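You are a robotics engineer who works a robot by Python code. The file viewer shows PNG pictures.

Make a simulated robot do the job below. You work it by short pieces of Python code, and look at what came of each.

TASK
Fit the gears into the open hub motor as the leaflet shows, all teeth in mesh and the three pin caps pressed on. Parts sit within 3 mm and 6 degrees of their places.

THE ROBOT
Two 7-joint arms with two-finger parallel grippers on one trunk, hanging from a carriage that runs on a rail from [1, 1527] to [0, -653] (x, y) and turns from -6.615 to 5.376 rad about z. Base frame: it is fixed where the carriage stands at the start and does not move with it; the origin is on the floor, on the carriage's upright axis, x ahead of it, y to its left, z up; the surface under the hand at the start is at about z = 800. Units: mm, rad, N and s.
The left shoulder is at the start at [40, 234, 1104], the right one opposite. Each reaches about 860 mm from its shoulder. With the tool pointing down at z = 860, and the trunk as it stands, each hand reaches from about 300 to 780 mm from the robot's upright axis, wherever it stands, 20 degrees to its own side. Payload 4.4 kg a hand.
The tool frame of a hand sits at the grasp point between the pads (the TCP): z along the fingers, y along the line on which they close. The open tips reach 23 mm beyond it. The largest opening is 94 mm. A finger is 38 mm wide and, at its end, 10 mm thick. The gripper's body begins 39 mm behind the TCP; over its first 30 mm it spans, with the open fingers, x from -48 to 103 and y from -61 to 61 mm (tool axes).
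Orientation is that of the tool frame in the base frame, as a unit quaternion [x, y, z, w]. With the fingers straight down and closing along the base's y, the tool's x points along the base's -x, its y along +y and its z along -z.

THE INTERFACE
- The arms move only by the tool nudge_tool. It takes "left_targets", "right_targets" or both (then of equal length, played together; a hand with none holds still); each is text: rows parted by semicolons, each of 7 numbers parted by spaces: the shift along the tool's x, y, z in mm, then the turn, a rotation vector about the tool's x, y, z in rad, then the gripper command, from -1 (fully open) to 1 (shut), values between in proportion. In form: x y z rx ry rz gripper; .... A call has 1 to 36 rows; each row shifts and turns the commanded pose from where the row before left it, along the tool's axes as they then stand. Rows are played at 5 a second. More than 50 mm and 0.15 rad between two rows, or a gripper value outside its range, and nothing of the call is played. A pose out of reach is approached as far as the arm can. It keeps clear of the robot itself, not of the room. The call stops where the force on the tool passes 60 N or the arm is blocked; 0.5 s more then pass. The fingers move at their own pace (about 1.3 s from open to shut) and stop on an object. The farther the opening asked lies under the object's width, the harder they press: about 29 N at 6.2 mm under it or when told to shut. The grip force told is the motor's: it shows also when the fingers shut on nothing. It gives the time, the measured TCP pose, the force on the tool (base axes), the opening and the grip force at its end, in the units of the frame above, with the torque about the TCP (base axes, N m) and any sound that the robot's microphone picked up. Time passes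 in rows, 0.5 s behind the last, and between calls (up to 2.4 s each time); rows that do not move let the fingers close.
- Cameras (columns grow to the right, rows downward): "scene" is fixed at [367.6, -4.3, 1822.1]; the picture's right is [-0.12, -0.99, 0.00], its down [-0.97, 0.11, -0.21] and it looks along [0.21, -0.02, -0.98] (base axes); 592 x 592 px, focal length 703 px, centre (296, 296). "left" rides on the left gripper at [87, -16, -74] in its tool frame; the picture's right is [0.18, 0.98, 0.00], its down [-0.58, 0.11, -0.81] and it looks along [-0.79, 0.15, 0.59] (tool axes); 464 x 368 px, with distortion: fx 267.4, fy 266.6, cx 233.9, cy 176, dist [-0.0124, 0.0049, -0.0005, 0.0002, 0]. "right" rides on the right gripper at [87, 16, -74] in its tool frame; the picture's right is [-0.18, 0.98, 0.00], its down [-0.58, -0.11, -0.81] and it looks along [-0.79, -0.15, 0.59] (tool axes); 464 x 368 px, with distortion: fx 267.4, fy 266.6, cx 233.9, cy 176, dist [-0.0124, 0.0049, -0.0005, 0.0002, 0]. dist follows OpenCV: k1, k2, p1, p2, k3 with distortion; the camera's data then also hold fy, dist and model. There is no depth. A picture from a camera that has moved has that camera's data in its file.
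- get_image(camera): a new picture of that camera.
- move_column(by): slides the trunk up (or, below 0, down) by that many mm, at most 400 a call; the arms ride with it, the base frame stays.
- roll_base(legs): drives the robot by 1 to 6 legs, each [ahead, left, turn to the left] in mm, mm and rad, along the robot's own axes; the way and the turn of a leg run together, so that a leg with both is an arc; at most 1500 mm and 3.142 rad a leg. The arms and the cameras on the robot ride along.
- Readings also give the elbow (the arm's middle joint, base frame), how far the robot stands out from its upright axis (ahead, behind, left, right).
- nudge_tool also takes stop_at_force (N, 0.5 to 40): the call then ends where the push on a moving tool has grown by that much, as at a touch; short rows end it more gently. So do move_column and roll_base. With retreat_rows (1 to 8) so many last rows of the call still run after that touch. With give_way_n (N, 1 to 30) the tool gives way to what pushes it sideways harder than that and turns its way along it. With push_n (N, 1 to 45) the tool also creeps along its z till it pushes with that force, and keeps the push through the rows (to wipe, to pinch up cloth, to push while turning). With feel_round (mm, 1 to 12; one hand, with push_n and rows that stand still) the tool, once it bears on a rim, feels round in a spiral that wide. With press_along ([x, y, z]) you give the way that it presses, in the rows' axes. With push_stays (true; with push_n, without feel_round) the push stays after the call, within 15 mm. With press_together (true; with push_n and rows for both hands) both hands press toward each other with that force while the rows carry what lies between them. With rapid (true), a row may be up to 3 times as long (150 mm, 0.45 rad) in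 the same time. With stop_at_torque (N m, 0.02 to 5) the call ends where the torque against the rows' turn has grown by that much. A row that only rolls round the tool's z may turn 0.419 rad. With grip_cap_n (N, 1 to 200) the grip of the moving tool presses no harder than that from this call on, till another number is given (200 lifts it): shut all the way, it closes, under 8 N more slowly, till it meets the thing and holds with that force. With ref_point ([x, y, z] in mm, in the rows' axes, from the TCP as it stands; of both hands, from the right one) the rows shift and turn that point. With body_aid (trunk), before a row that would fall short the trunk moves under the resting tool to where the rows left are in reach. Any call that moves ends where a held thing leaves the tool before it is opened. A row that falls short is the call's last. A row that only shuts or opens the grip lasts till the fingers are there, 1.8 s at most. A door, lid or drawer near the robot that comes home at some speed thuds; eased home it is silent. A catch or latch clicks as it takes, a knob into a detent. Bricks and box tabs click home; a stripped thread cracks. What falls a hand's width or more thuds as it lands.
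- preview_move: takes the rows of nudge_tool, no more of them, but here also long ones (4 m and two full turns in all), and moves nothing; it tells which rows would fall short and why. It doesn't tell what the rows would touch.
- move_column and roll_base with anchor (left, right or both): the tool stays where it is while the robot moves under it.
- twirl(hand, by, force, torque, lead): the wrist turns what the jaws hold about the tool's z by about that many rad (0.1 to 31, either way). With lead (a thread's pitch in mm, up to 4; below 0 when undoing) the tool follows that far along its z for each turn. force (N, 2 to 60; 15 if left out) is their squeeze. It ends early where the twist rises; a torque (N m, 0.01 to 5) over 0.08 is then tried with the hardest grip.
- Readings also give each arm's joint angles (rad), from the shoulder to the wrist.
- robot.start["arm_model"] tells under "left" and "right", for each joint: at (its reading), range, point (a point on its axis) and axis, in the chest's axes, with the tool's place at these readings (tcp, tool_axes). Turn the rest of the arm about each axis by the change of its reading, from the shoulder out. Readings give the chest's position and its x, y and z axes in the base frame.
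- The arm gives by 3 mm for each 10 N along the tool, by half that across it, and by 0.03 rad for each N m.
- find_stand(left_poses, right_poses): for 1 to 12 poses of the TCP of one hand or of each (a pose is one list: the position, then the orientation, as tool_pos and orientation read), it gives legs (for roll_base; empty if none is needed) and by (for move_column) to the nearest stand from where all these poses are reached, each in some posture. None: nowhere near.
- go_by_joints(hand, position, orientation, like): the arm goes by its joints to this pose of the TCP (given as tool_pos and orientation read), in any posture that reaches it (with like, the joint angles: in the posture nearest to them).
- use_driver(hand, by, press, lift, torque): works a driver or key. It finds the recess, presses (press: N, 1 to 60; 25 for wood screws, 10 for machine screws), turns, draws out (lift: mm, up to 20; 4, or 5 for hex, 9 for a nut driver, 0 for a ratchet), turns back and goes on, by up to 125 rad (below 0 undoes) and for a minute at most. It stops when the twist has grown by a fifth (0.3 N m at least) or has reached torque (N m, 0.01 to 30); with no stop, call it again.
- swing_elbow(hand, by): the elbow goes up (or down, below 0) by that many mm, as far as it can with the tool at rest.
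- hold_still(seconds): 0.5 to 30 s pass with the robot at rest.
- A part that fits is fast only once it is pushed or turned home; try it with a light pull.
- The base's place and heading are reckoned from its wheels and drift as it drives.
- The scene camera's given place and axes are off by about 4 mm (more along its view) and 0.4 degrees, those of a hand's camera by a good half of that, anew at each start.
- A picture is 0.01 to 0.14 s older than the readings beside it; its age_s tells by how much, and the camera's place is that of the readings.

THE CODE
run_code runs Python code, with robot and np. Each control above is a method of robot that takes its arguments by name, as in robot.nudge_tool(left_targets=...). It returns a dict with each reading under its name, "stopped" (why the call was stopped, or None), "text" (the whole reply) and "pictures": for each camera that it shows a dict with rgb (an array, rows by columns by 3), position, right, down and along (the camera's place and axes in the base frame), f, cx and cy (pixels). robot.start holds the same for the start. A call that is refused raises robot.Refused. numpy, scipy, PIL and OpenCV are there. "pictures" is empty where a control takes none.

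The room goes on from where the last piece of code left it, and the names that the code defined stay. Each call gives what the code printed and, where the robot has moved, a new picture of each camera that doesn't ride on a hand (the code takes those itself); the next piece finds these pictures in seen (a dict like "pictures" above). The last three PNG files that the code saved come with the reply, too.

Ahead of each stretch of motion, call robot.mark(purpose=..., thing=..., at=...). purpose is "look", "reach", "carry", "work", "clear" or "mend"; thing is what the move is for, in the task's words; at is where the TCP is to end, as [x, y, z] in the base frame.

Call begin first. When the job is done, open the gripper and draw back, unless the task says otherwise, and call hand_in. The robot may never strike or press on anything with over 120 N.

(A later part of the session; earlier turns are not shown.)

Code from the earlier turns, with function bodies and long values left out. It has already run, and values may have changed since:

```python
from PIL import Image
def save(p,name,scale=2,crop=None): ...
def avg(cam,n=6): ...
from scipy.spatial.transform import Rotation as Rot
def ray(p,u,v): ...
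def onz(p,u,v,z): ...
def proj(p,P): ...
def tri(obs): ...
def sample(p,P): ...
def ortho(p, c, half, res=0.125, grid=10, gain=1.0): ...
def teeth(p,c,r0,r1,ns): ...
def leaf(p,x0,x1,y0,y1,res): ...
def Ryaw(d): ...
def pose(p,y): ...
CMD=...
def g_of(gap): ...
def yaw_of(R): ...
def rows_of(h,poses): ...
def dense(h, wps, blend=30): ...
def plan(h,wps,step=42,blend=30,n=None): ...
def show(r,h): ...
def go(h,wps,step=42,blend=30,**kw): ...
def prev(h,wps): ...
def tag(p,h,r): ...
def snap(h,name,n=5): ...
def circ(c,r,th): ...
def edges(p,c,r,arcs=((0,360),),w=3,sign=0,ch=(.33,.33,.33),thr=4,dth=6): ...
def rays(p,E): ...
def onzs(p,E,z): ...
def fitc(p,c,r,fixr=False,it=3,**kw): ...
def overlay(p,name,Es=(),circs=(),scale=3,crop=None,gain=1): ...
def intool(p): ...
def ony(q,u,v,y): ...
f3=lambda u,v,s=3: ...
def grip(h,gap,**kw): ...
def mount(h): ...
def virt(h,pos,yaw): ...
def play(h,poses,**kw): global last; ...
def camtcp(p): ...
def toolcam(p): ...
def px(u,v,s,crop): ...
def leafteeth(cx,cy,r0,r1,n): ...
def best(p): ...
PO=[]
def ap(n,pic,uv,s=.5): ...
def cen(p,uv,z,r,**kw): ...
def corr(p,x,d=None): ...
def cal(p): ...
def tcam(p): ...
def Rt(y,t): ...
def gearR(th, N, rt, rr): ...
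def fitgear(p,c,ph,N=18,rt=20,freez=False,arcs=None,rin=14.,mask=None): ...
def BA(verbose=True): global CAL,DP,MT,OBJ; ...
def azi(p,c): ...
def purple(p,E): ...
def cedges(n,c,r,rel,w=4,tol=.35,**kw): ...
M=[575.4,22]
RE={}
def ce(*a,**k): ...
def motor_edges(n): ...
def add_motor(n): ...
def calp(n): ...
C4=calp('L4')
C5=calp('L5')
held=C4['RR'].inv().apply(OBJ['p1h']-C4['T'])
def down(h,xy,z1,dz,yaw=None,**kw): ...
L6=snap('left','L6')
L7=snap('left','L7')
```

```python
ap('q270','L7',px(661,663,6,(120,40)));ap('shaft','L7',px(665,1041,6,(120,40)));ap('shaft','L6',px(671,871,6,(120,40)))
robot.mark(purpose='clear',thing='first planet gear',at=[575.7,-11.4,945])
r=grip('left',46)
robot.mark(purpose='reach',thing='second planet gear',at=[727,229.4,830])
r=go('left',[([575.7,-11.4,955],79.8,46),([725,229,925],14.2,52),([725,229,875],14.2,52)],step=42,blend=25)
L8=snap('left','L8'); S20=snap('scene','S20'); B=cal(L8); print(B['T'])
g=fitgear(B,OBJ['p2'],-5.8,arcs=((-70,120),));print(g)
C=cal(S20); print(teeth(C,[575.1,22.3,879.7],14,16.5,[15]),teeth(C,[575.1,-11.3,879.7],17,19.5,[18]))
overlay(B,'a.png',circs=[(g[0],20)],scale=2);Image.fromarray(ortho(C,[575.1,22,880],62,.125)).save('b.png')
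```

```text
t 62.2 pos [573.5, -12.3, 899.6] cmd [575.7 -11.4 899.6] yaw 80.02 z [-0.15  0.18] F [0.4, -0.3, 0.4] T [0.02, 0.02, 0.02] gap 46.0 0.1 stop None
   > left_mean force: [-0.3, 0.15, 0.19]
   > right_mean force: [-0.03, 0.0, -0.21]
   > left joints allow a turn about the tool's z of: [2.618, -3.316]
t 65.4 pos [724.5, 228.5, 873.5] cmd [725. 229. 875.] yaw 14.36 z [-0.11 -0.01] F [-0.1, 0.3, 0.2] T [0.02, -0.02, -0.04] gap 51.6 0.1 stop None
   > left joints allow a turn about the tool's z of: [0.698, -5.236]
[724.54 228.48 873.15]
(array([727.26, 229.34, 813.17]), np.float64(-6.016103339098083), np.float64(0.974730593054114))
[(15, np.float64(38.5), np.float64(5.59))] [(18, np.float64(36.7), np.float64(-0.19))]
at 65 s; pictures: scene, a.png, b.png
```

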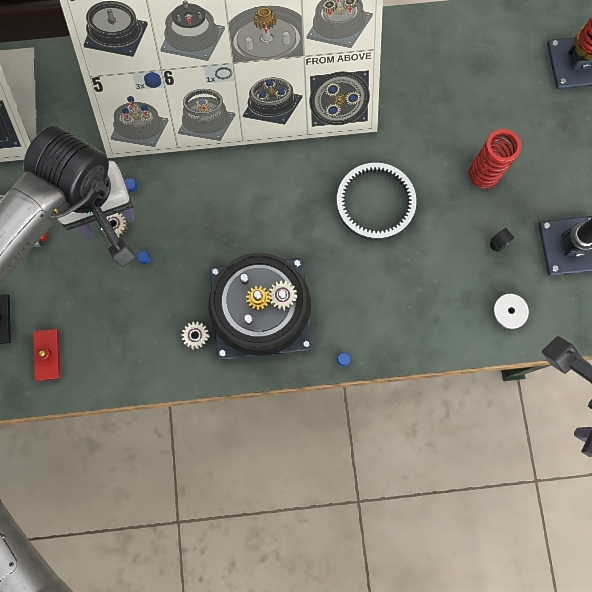

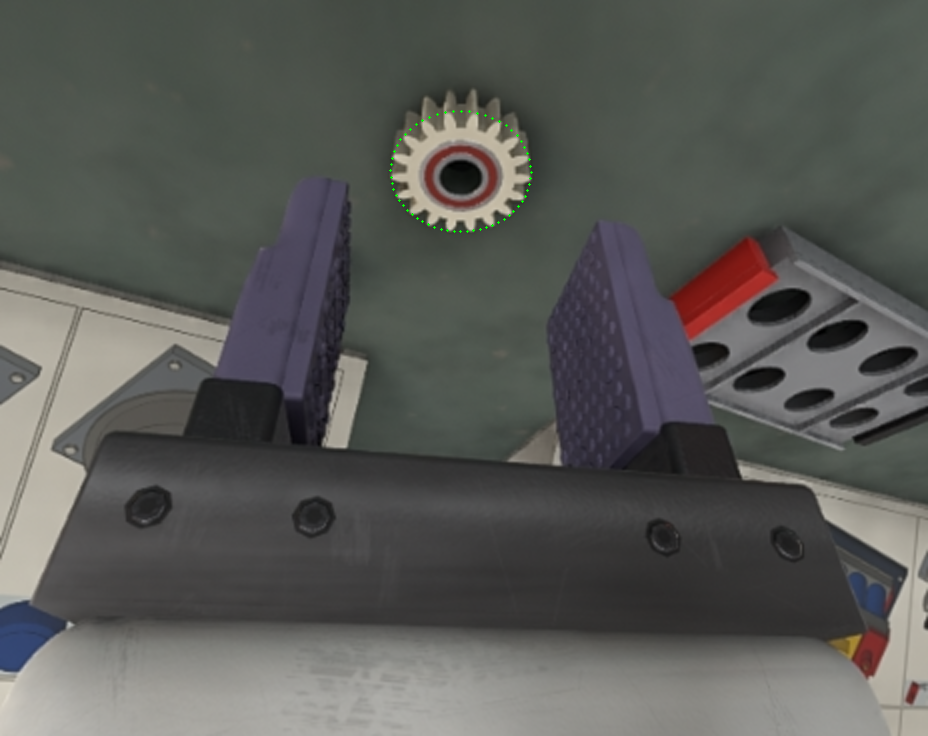

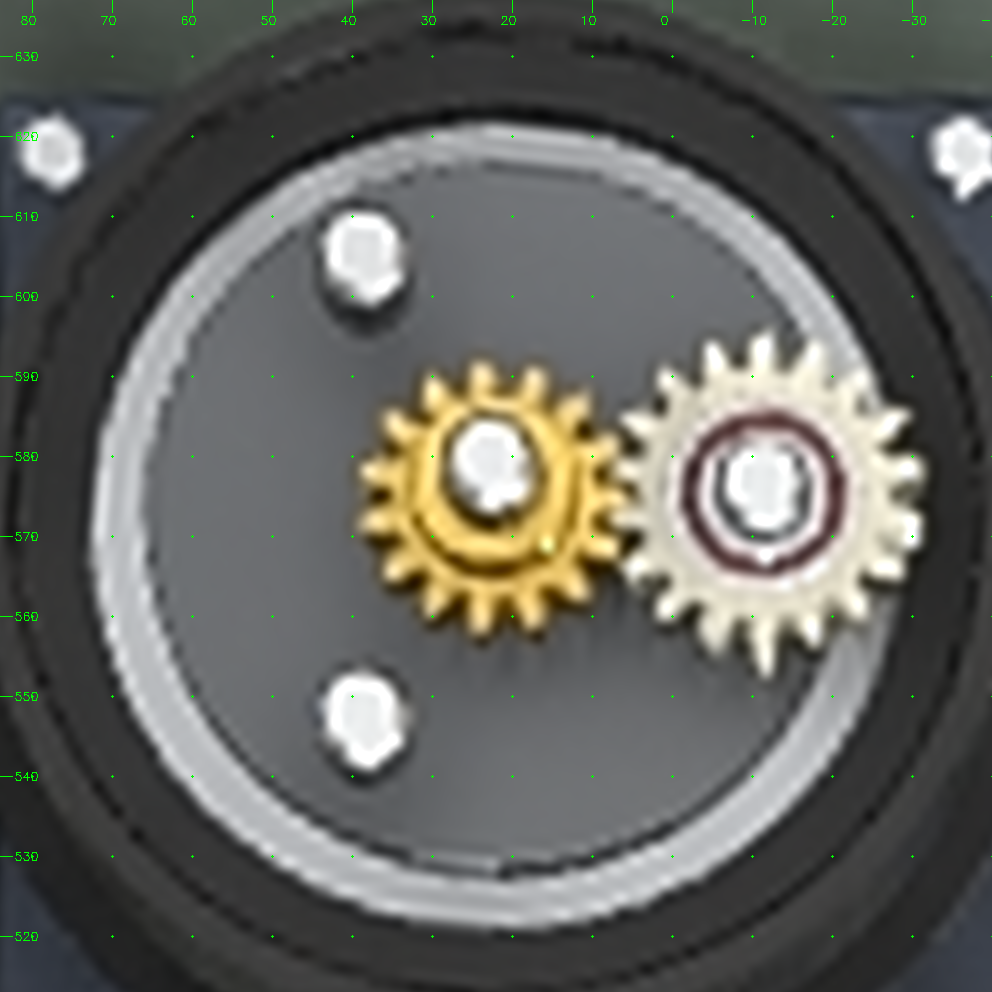

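```python
ap('p2','L8',proj(B,g[0]),.3)
P=np.array([727.8,229.8,830.3])
r=go('left',[(P+[0,0,20],14,52),(P,14,52)],step=22)
L9=snap('left','L9'); B=cal(L9); print(B['T'],fitgear(B,OBJ['p2'],-6,arcs=((-60,90),)))
r=grip('left',0)
L10=snap('left','L10'); q=tcam(L10); zt=(best(L10)['T'][2]+B['T'][2])/2-813.2; hg=fitgear(q,[0,0,zt],0,arcs=((115,245),)); print(best(L10)['T'],hg)
if 37<r['left_finger_gap']<41:
    robot.mark(purpose='carry',thing='second planet gear',at=[546.3,38,897])
    r=go('left',[(P+[0,0,95],14,None),([546.8,38.3,950],-20.2,None),([546.8,38.3,930],-20.2,None)],step=36,blend=50)
    L11=snap('left','L11'); print(best(L11)['T'])
    RE['L11']=motor_edges('L11')
    overlay(cal(L11),'a.png',RE['L11'],[(OBJ[k],4.5) for k in('q30','q150','q270','shaft')]+[(OBJ['q150']-[0,0,20.5],6)],scale=6,crop=(110,20,350,210),gain=1.4)
```

```text
t 66.9 pos [726.8, 229.5, 831.0] cmd [727.8 229.8 830.3] yaw 13.89 z [-0.1  -0.13] F [0.0, -1.1, -0.5] T [0.02, -0.05, 0.01] gap 51.6 0.0 stop None
   > left joints allow a turn about the tool's z of: [0.698, -5.236]
[726.91 228.8  830.66] (array([726.8 , 229.55, 813.17]), np.float64(-6.1298197495035005), np.float64(0.961149331926031))
t 67.6 pos [726.8, 229.6, 831.0] cmd [727.8 229.8 830.3] yaw 13.89 z [-0.1  -0.13] F [-0.5, -0.3, -0.8] T [0.0, 0.0, 0.01] gap 38.0 29.8 stop None
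   > left_mean force: [0.01, -0.09, 0.11]
   > right_mean force: [-0.27, -0.16, 0.17]
   > left joints allow a turn about the tool's z of: [0.698, -5.236]
[726.91 228.92 830.66] (array([-0.09,  0.2 , 17.46]), np.float64(0.3617476479045889), np.float64(0.9089825778699534))
t 70.6 pos [545.3, 37.0, 928.9] cmd [546.8  38.3 930. ] yaw -20.28 z [-0.04 -0.23] F [0.0, 0.1, -0.1] T [0.0, -0.03, 0.0] gap 38.0 28.9 stop None
   > left joints allow a turn about the tool's z of: [0.873, -4.887]
[545.25  36.73 929.14]
L11 [575.18  21.86 871.5 ] 66.72 35 35
L11 [575.84  21.75 867.  ] 52.96 23 23
L11 [573.07  21.36 861.5 ] 50.35 8 8
at 71 s; pictures: scene, a.png
```

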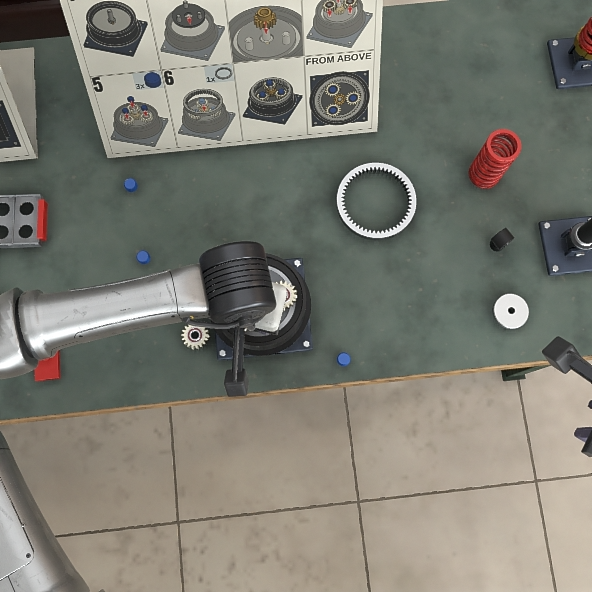

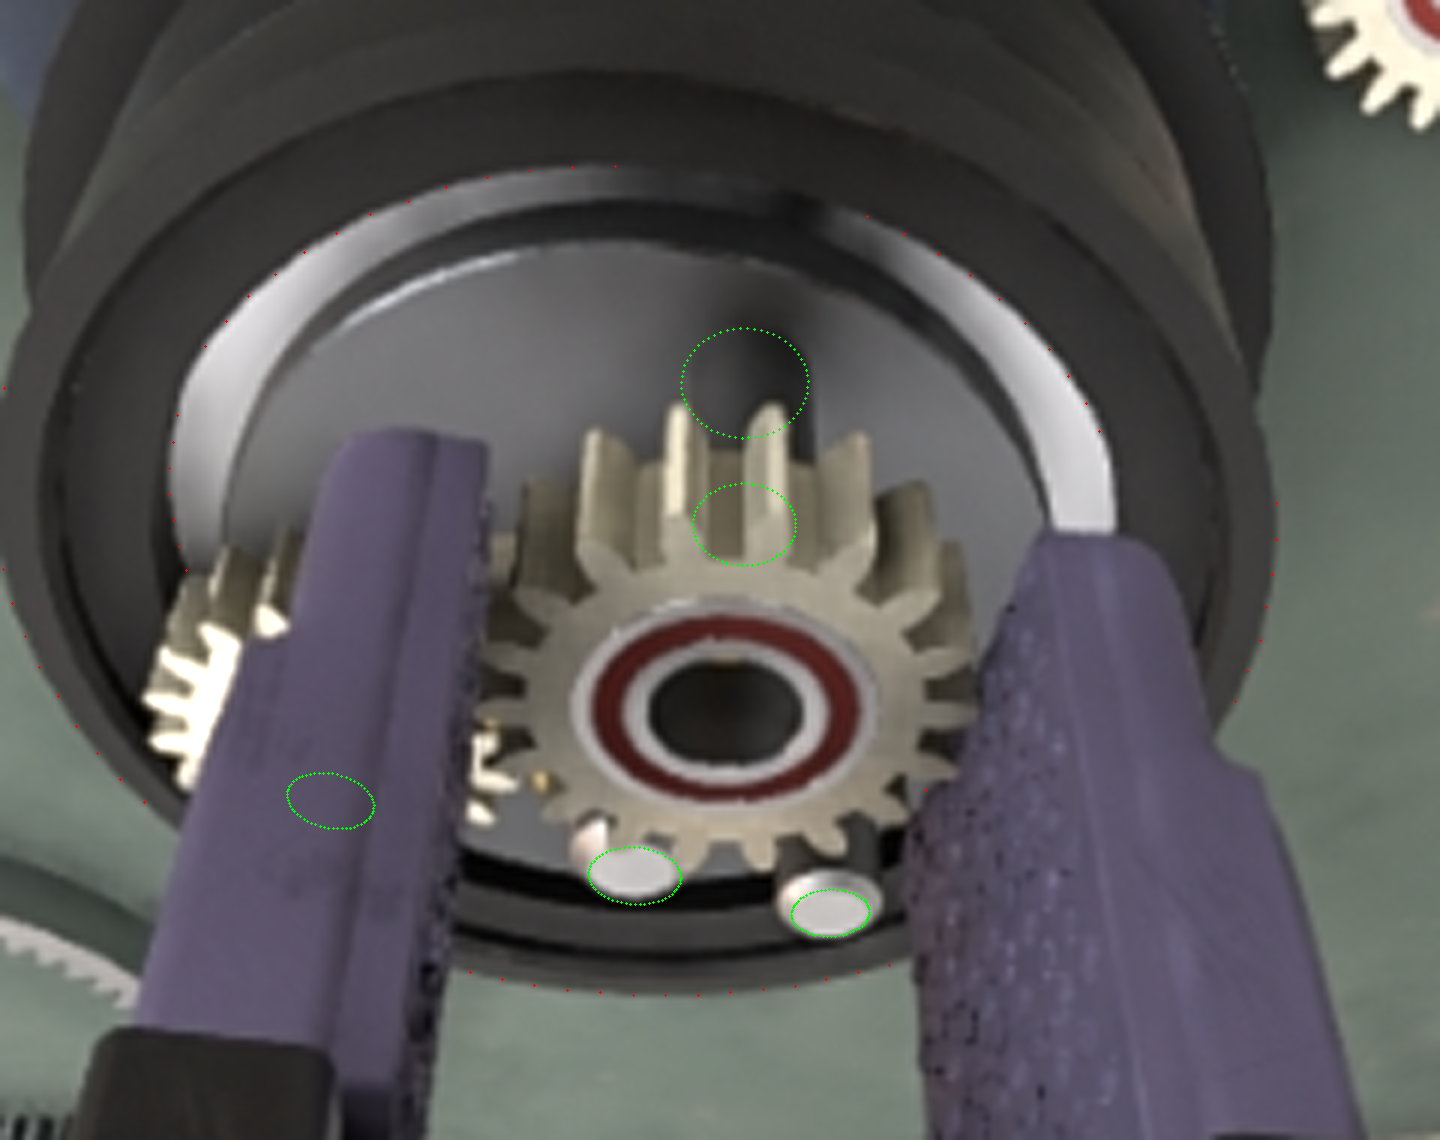

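```python
add_motor('L11');ap('shaft','L11',px(634,873,6,(110,20)));ap('q30','L11',px(830,912,6,(110,20)))
ap('p2','L9',proj(cal(L9),[726.8,229.55,813.17]),.3)
uv=proj(tcam(L10),hg[0])
BA(False)
held=onz(tcam(L10),*uv,calp('L9')['T'][2]-OBJ['p2'][2]); Cn=calp('L11'); pb=Cn['T']+Cn['RR'].apply(held+[0,0,12]); d=OBJ['q150']-pb; print(held,pb,OBJ['q150'],d,CMD['left']['p'])
assert np.abs(d[:2]).max()<3
xy=CMD['left']['p'][:2]+d[:2]
r=down('left',xy,894,lambda z:3.5 if z>923 else (.8 if z>914 else 1.6),yaw=-20.2,stop_at_force=9)
L12=snap('left','L12'); print(best(L12)['T'])
overlay(cal(L12),'a.png',[],[(OBJ[k],4.5) for k in('q30','q150','q270','shaft')],scale=6,crop=(120,40,350,230),gain=1.3)
```

```text
outlier shaft R14 [1.82 1.04]
  outlier q150 R14 [-2.35 -0.46]
cost 64.12131316124496
scene [ 0.18  1.41  1.28 -4.99 -0.97  5.38] [2.57 2.54 1.81 2.48 2.71 1.79]
right [-2.92 -0.34 -0.02  1.33  0.03  1.09] [0.29 0.27 0.29 1.15 1.47 1.91]
left [ 3.01  0.82  4.09 -3.38 -2.63  1.38] [0.43 0.33 0.51 1.55 1.83 2.01]
old [-0.81  0.57 -0.2   0.6  -0.22 -1.17] [0.42 0.41 0.55 1.04 0.94 2.32]
[-0.31  0.19 18.  ] [546.15  36.87 899.14] [546.06  38.18 888.1 ] [ -0.09   1.31 -11.04] [546.8  38.3 930. ]
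t 76.5 pos [545.1, 38.6, 897.8] cmd [546.72  39.47 897.83] yaw -20.28 z [-0.04 -0.23] F [0.4, 0.4, 1.1] T [0.03, 0.01, 0.02] gap 38.0 29.0 stop stopped in row 27 (left hand): the force on the tool changed by as much as was asked; the commanded pose now lies on the row's line, as far along as the tool got
   > left joints allow a turn about the tool's z of: [0.873, -5.061]
   > stopped in row 27 (left hand): the force on the tool changed by as much as was asked; the commanded pose now lies on the row's line, as far along as the tool got
[545.1   39.28 897.65]
at 77 s; pictures: scene, a.png
```

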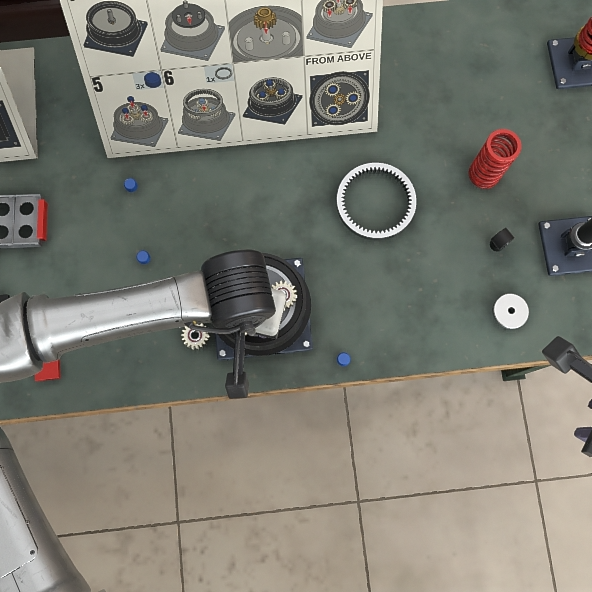

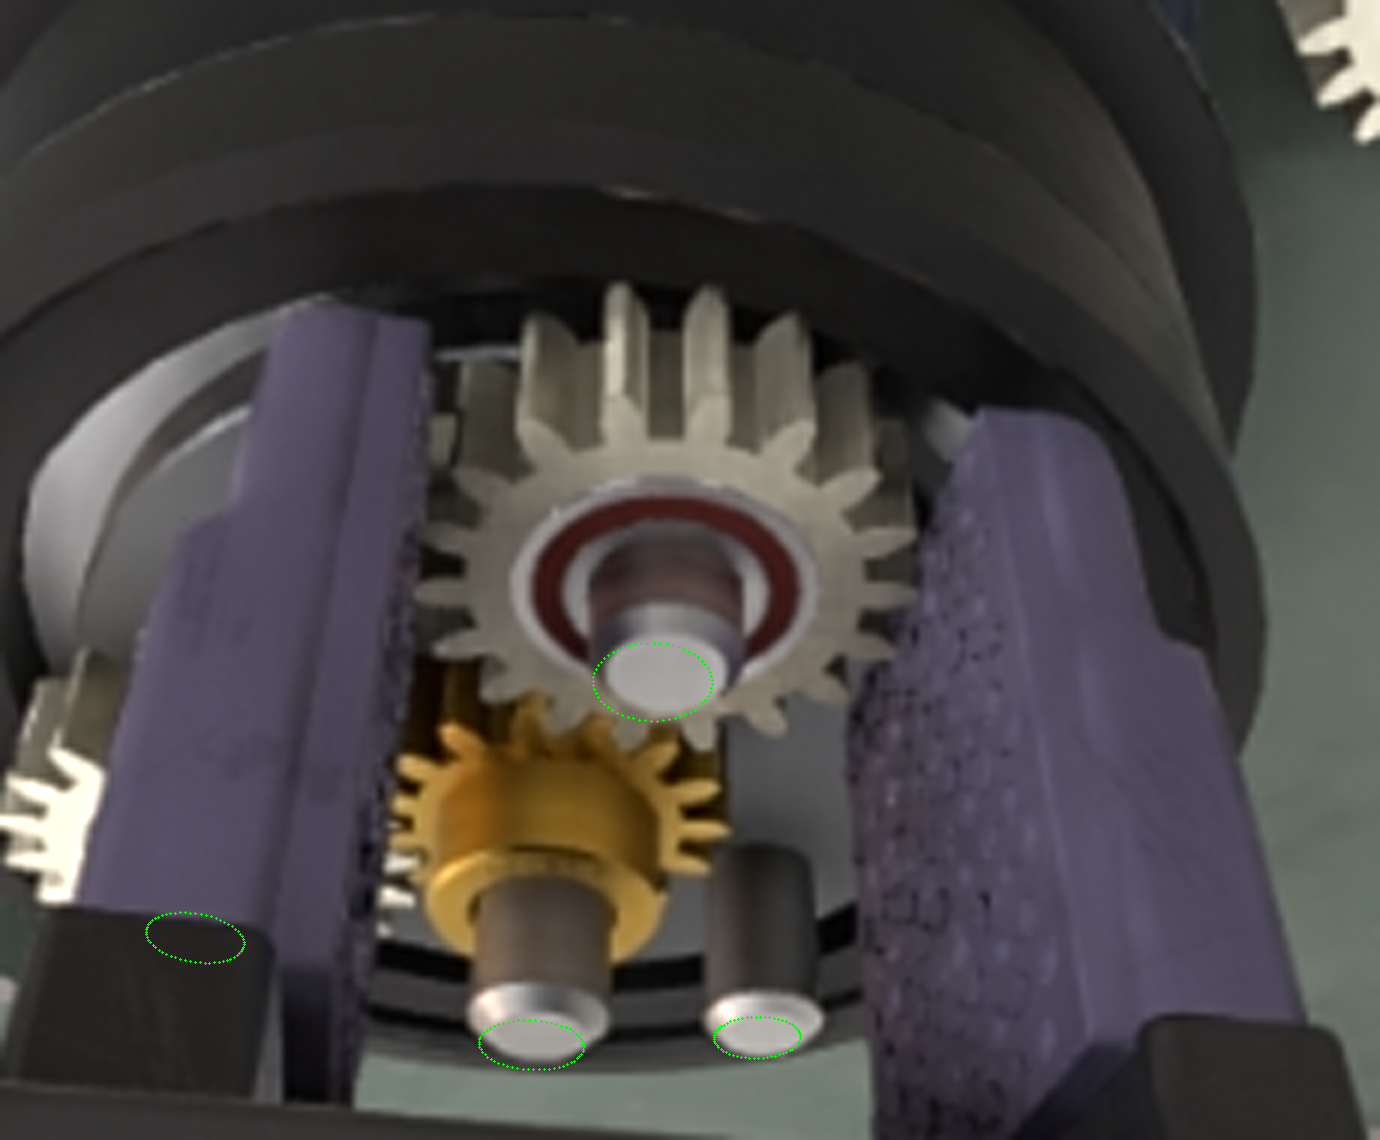

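```python
ap('q150','L12',px(666,673,6,(120,40)));ap('shaft','L12',px(537,1038,6,(120,40)));ap('q30','L12',px(765,1035,6,(120,40)))
R3p=Rt(103.3,-12); P3=np.array([*OBJ['p3'][:2],807.6])-R3p.apply([0,0,23]); print(P3,R3p.apply([1,0,0]))
R3q=Rt(199.8,-12)
txt=robot.preview_move(left_targets=rows_of('left',[([546.7,39.6,950],Ryaw(-20),-1),([P3[0],P3[1],945],R3p,-1),(P3,R3p,-1),(P3+[0,0,110],R3p,-1),([600,36,940],R3q,-1),([600,36,896],R3q,-1)]))['text']; print(txt)
assert txt.startswith('every')
robot.mark(purpose='clear',thing='second planet gear',at=[546.7,39.6,945])
r=grip('left',45)
robot.mark(purpose='reach',thing='third planet gear',at=list(P3))
r=go('left',[([546.7,39.6,950],-20.2,45),([P3[0]+1,P3[1]+1,940],R3p,49),([P3[0]+1,P3[1]+1,865],R3p,49)],step=42,blend=22)
L13=snap('left','L13'); S21=snap('scene','S21'); B=cal(L13); print(B['T'])
g=fitgear(B,OBJ['p3'],3.3,arcs=((20,200),));print(g)
overlay(B,'a.png',circs=[(g[0],20)],scale=3,gain=1.3)
```

```text
[542.93 125.63 830.1 ] [ 0.23 -0.95  0.21]
every row is in reach
t 77.3 pos [545.0, 38.6, 897.7] cmd [546.71  39.61 897.8 ] yaw -20.28 z [-0.04 -0.23] F [-0.5, 0.1, 0.5] T [0.01, -0.01, -0.01] gap 45.0 0.1 stop None
   > left_mean force: [-0.11, -0.01, 0.31]
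   > right_mean force: [0.3, 0.38, -0.2]
   > left joints allow a turn about the tool's z of: [0.873, -5.061]
t 82.1 pos [542.8, 124.3, 865.1] cmd [543.93 126.63 865.  ] yaw 103.31 z [  2.73 -11.61] F [-0.6, -0.4, -0.6] T [0.01, 0.05, 0.03] gap 48.9 0.1 stop None
   > left joints allow a turn about the tool's z of: [2.793, -2.967]
[543.47 124.85 865.2 ]
(array([545.67, 119.9 , 812.75]), np.float64(3.012560072069501), np.float64(0.9734253735203169))
at 82 s; pictures: scene, a.png
```

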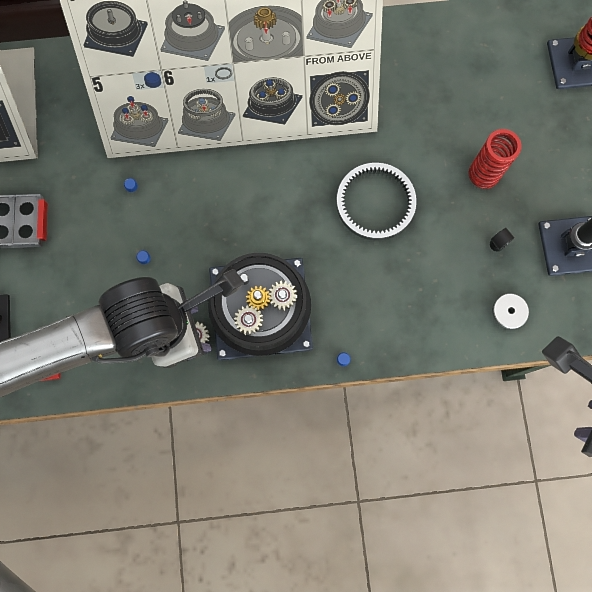

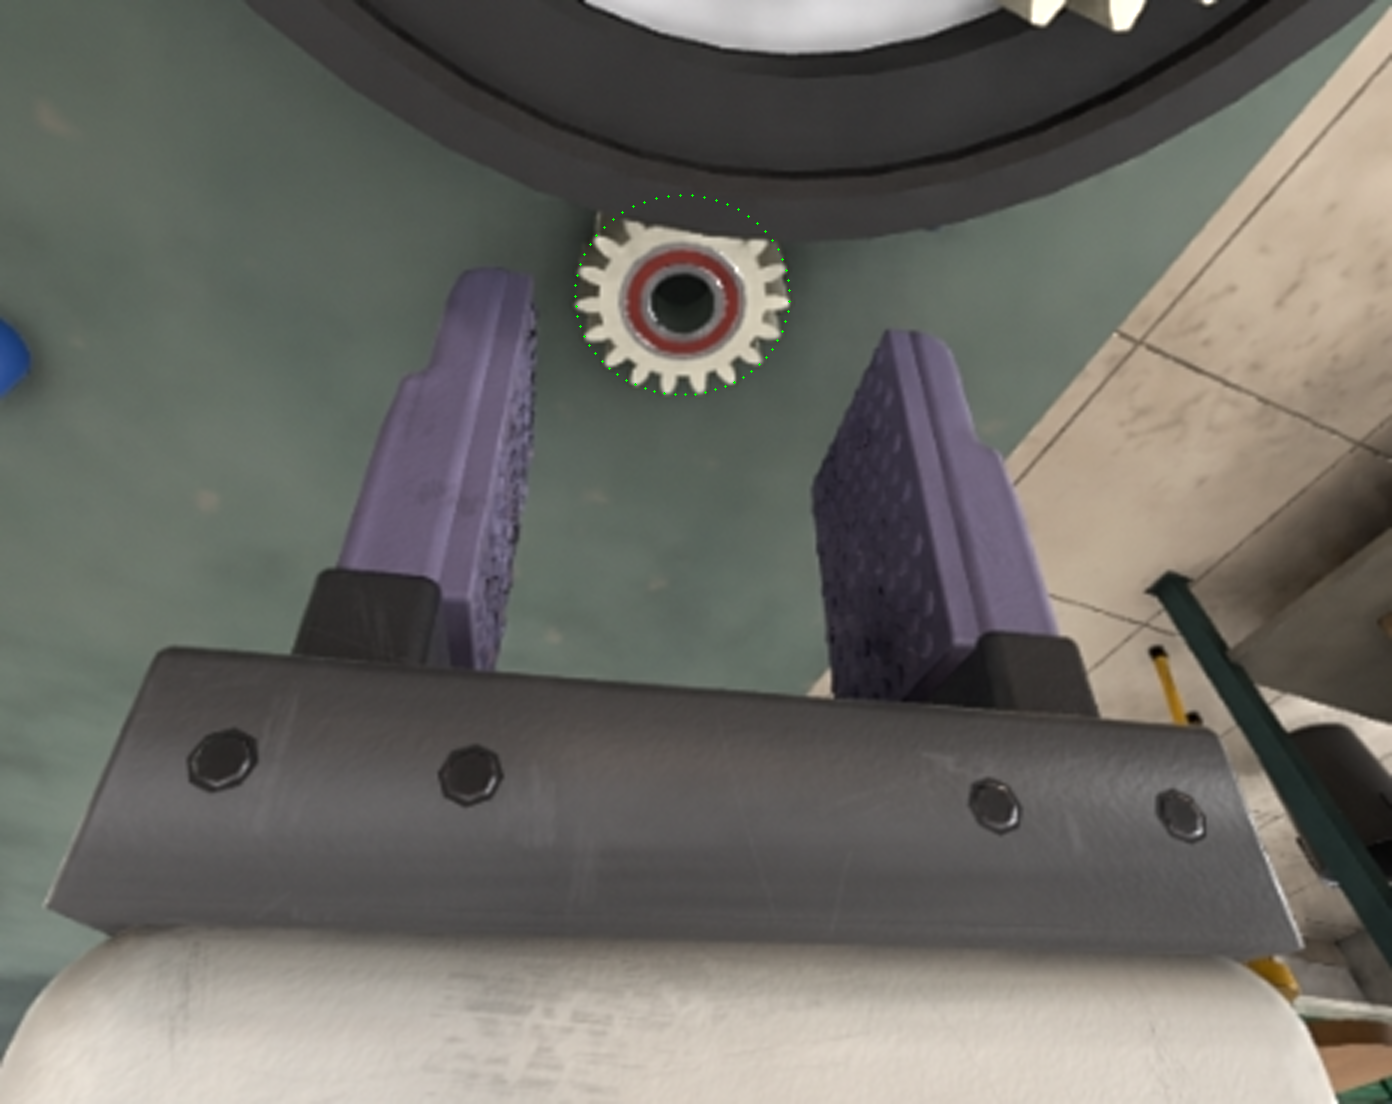

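```python
ap('p3','L13',proj(B,g[0]),.3); RE['L13']=[ce('L13',[*M,872.8],66,((-70,70),),sign=1,ch=(0,1,0),thr=6),[],[]]; add_motor('L13')
C=cal(S21); print(teeth(C,[575.1,22.3,879.7],14,16.5,[15]),[teeth(C,[*OBJ[k][:2],879.7],17,19.5,[18]) for k in('q150','q270')])
R3p=Rt(103.1,-12)
r=down('left',(544.8,127.3),829.8,4.5,yaw=R3p,stop_at_force=6)
L14=snap('left','L14'); B=cal(L14); print(B['T'])
if not r['stopped']:
    r=grip('left',0); L15=snap('left','L15'); print(best(L15)['T'])
    if 37<r['left_finger_gap']<41:
        robot.mark(purpose='carry',thing='third planet gear',at=[599,37,897])
        P=np.array([*OBJ['q30'][:2],0])-R3q.apply([0,0,23])+[.6,.8,0]
        r=go('left',[([544.8,127.3,935],R3p,None),([P[0],P[1],950],R3q,None),([P[0],P[1],930],R3q,None)],step=38,blend=25)
        L16=snap('left','L16'); B=cal(L16); print(B['T'])
        RE['L16']=motor_edges('L16')
        overlay(B,'a.png',RE['L16'],[(OBJ[k],4.5) for k in('q30','q150','q270','shaft')]+[(OBJ['q30']-[0,0,20.5],6)],scale=6,crop=(110,20,350,210),gain=1.4)
```

```text
L13 [575.82  21.36 872.8 ] 66.11 20 20
[(15, np.float64(31.2), np.float64(5.68))] [[(18, np.float64(36.9), np.float64(-0.59))], [(18, np.float64(36.4), np.float64(-0.03))]]
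t 84.2 pos [544.5, 125.9, 829.4] cmd [544.8 127.3 829.8] yaw 103.31 z [  2.73 -11.61] F [-0.9, -0.2, 0.0] T [-0.02, 0.02, -0.01] gap 48.9 0.0 stop None
   > left joints allow a turn about the tool's z of: [2.793, -2.967]
[544.41 125.53 829.9 ]
t 85.2 pos [544.5, 125.8, 829.5] cmd [544.8 127.3 829.8] yaw 103.31 z [  2.73 -11.61] F [0.0, 0.2, 0.1] T [-0.05, 0.02, 0.02] gap 37.9 28.6 stop None
   > left_mean force: [-0.04, -0.06, 0.22]
   > right_mean force: [0.16, -0.16, 0.01]
   > left joints allow a turn about the tool's z of: [2.793, -2.967]
[544.43 125.49 829.96]
t 89.6 pos [600.4, 37.0, 930.4] cmd [599.34  37.69 930.  ] yaw -160.32 z [11.1   4.01] F [0.2, 0.8, -0.3] T [0.0, -0.02, 0.01] gap 37.9 28.8 stop None
   > left joints allow a turn about the tool's z of: [4.712, -1.222]
[599.81  37.84 930.43]
L16 [575.49  22.68 871.5 ] 66.57 20 21
L16 [575.08  22.37 867.  ] 52.65 28 28
L16 [576.17  20.5  861.5 ] 53.77 2 2
at 90 s; pictures: scene, a.png
```

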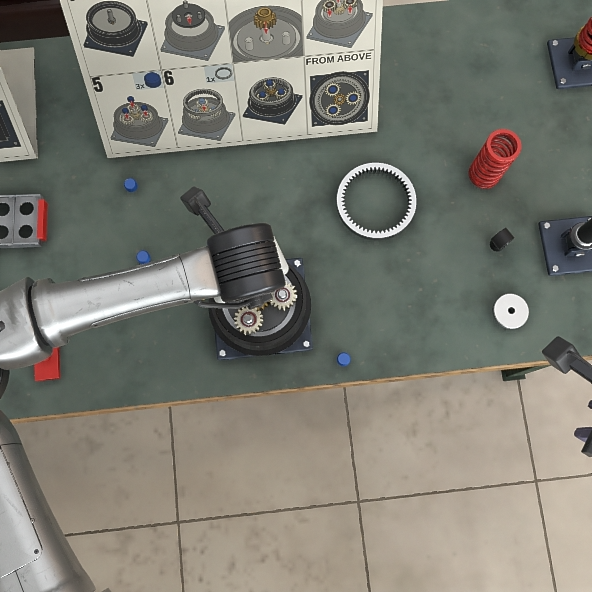

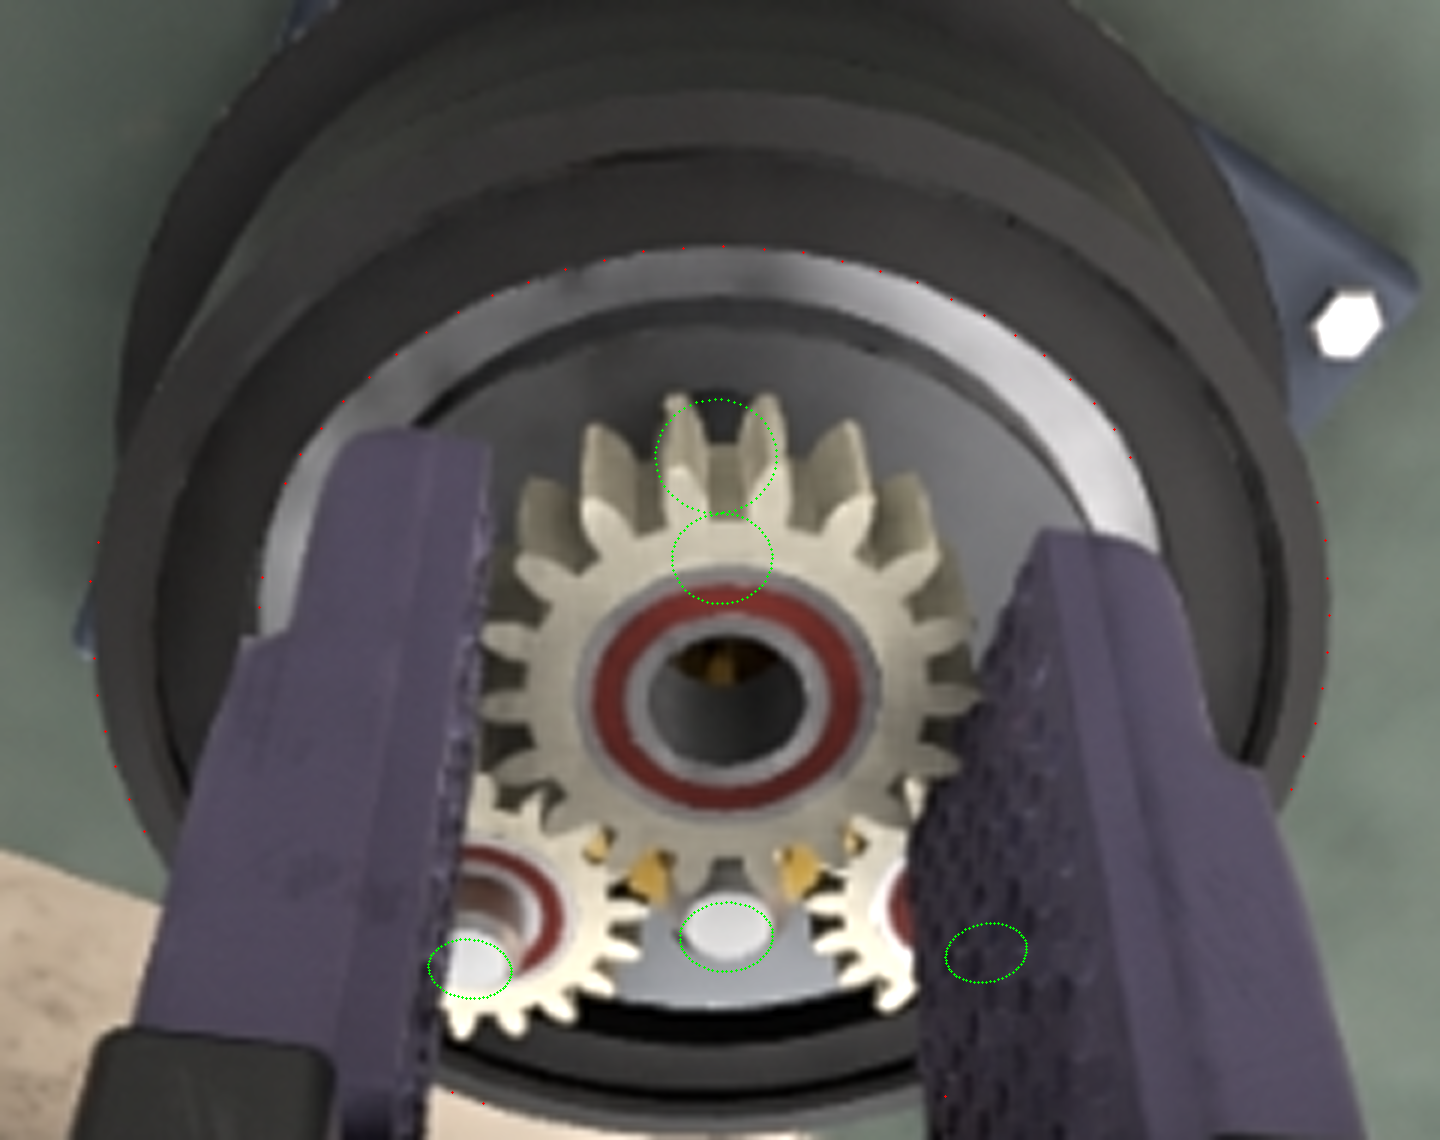

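```python
add_motor('L16');ap('shaft','L16',px(728,931,6,(110,20)));ap('bolt','L16',px(1346,329,6,(110,20)),.7);ap('q150','L16',px(472,964,6,(110,20)),.8)
BA(False)
Cn=calp('L16'); z=Cn['T'][2]-(829.9-OBJ['p3'][2])
a=fitc(Cn,onz(Cn,*px(728,700,6,(110,20)),z),10.9,sign=1,ch=(-1,1,1),w=2); print(a[0],a[1],a[3])
C9=calp('L9'); a9=fitc(C9,OBJ['p2'],10.9,sign=1,ch=(-1,1,1),w=2); print('ref',a9[0],a9[1],OBJ['p2'])
print(fitgear(Cn,a[0],-.2,arcs=((-50,110),)))
d=OBJ['q30']-a[0]; print(OBJ['q30'],d,Cn['T'])
assert np.abs(d[:2]).max()<3
xy=CMD['left']['p'][:2]+d[:2]
r=down('left',xy,892.5,lambda z:3.5 if z>922 else (.8 if z>913 else 1.6),stop_at_force=9)
L17=snap('left','L17'); print(best(L17)['T'])
overlay(cal(L17),'a.png',[],[(OBJ[k],4.5) for k in('q30','q150','q270','shaft')],scale=6,crop=(120,40,350,230),gain=1.3)
```

```text
outlier shaft R14 [1.83 1.  ]
  outlier q150 R14 [-2.59 -0.52]
cost 73.6012118148415
scene [-0.61  2.71 -0.05 -5.65 -2.42  4.21] [2.47 2.6  1.74 2.53 2.62 1.72]
right [-2.95 -0.32  0.01  1.3   0.17  1.25] [0.29 0.27 0.29 1.14 1.47 1.93]
left [ 2.12  0.83  4.58 -4.07 -1.86  1.77] [0.36 0.28 0.54 1.38 1.61 1.9 ]
old [-0.33  0.99 -0.61  0.67 -0.29 -1.9 ] [0.36 0.34 0.58 1.06 0.96 2.28]
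[603.34  39.26 912.59] 10.442613150763142 0.04429710236672424
ref [727.93 229.76 812.15] 10.463635915983804 [727.88 229.76 812.15]
(array([603.62,  39.16, 912.59]), np.float64(0.014221000933839961), np.float64(0.7982300395446451))
[603.75  38.92 887.71] [  0.4   -0.34 -24.88] [599.47  37.78 930.34]
t 95.1 pos [599.5, 37.4, 897.8] cmd [599.69  37.4  897.8 ] yaw -160.44 z [11.11  4.  ] F [0.3, 0.4, -0.2] T [-0.01, 0.02, 0.01] gap 37.9 28.7 stop stopped in row 25 (left hand): the force on the tool changed by as much as was asked; the commanded pose now lies on the row's line, as far along as the tool got
   > left joints allow a turn about the tool's z of: [4.712, -1.222]
   > stopped in row 25 (left hand): the force on the tool changed by as much as was asked; the commanded pose now lies on the row's line, as far along as the tool got
[599.4   37.48 897.81]
at 95 s; pictures: scene, a.png
```

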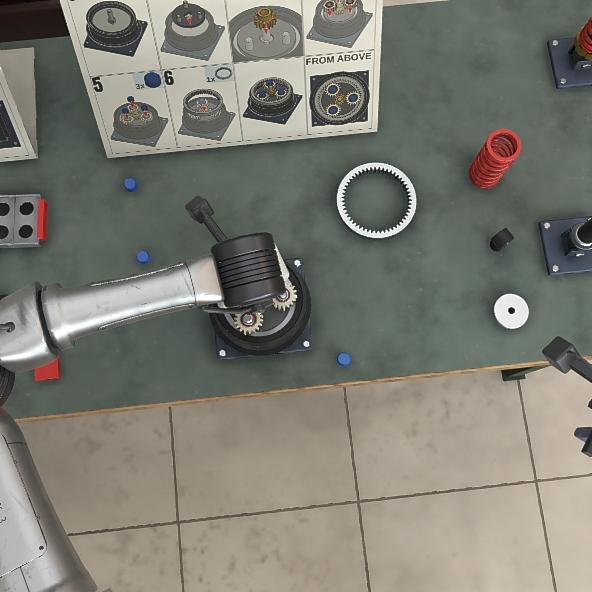

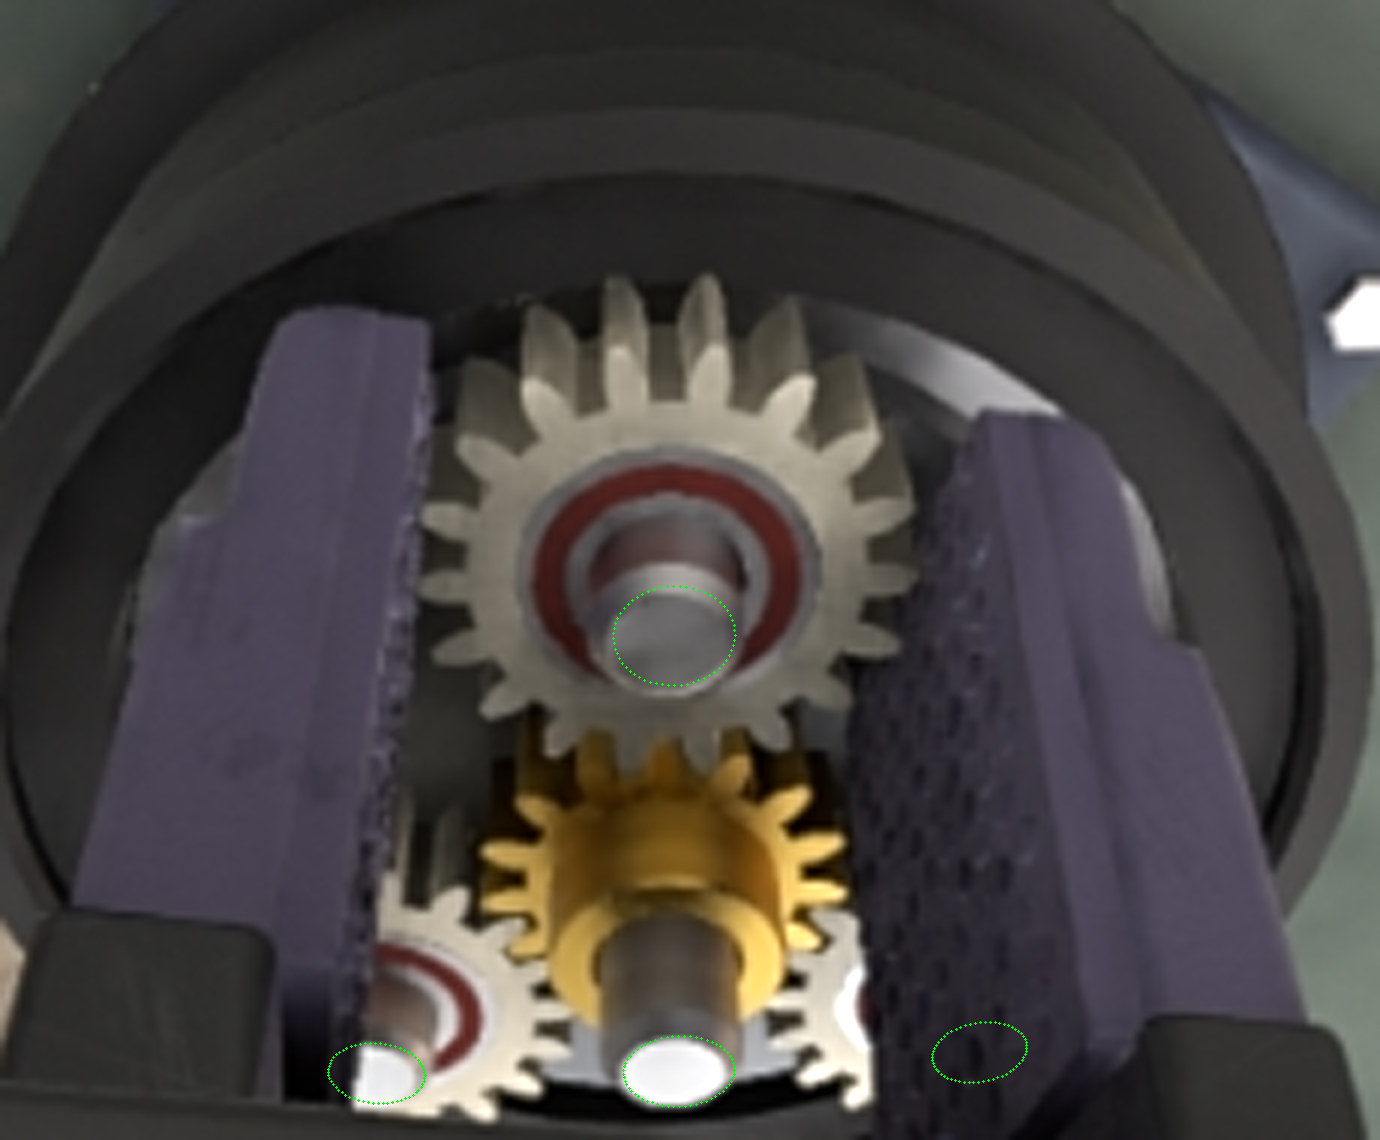

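```python
ap('q30','L17',px(670,638,6,(120,40)));ap('shaft','L17',px(675,1072,6,(120,40)))
robot.mark(purpose='clear',thing='third planet gear',at=[599.7,37.4,945])
r=grip('left',45)
robot.mark(purpose='reach',thing='first pin cap',at=[671.5,189,826])
r=go('left',[([599.7,37.4,952],None,45),([673,190,920],210,34),([673,190,865],210,34)],step=42,blend=25)
L18=snap('left','L18'); S22=snap('scene','S22'); B=cal(L18); print(B['T'],OBJ['c2'])
C=cal(S22); print(teeth(C,[575.1,22.6,879.7],14,16.5,[15]),[teeth(C,[*OBJ[k][:2],879.7],17,19.5,[18]) for k in('q30','q150','q270')])
c=OBJ['c2']
overlay(B,'a.png',circs=[(c,9),([c[0],c[1],800.5],9)],scale=12,crop=(185,50,275,130),gain=1.5);Image.fromarray(ortho(C,[575.1,22,880],62,.125)).save('b.png')
```

```text
t 95.6 pos [599.6, 37.5, 897.7] cmd [599.75  37.35 897.8 ] yaw -160.44 z [11.11  4.  ] F [-0.1, 0.0, 0.7] T [-0.02, 0.05, 0.01] gap 44.8 0.1 stop None
   > left_mean force: [0.32, 0.04, 0.59]
   > right_mean force: [0.26, 0.27, -0.24]
   > left joints allow a turn about the tool's z of: [4.712, -1.222]
t 97.8 pos [673.1, 188.8, 864.3] cmd [673. 190. 865.] yaw -150.09 z [0. 0.] F [-0.8, 0.6, 0.0] T [-0.01, 0.01, 0.02] gap 34.1 0.1 stop None
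   > left joints allow a turn about the tool's z of: [4.363, -1.571]
[673.13 189.38 864.52] [671.88 189.4  810.81]
[(15, np.float64(30.1), np.float64(5.72))] [[(18, np.float64(37.2), np.float64(-0.78))], [(18, np.float64(38.3), np.float64(-0.64))], [(18, np.float64(37.1), np.float64(-0.16))]]
at 98 s; pictures: scene, a.png, b.png
```

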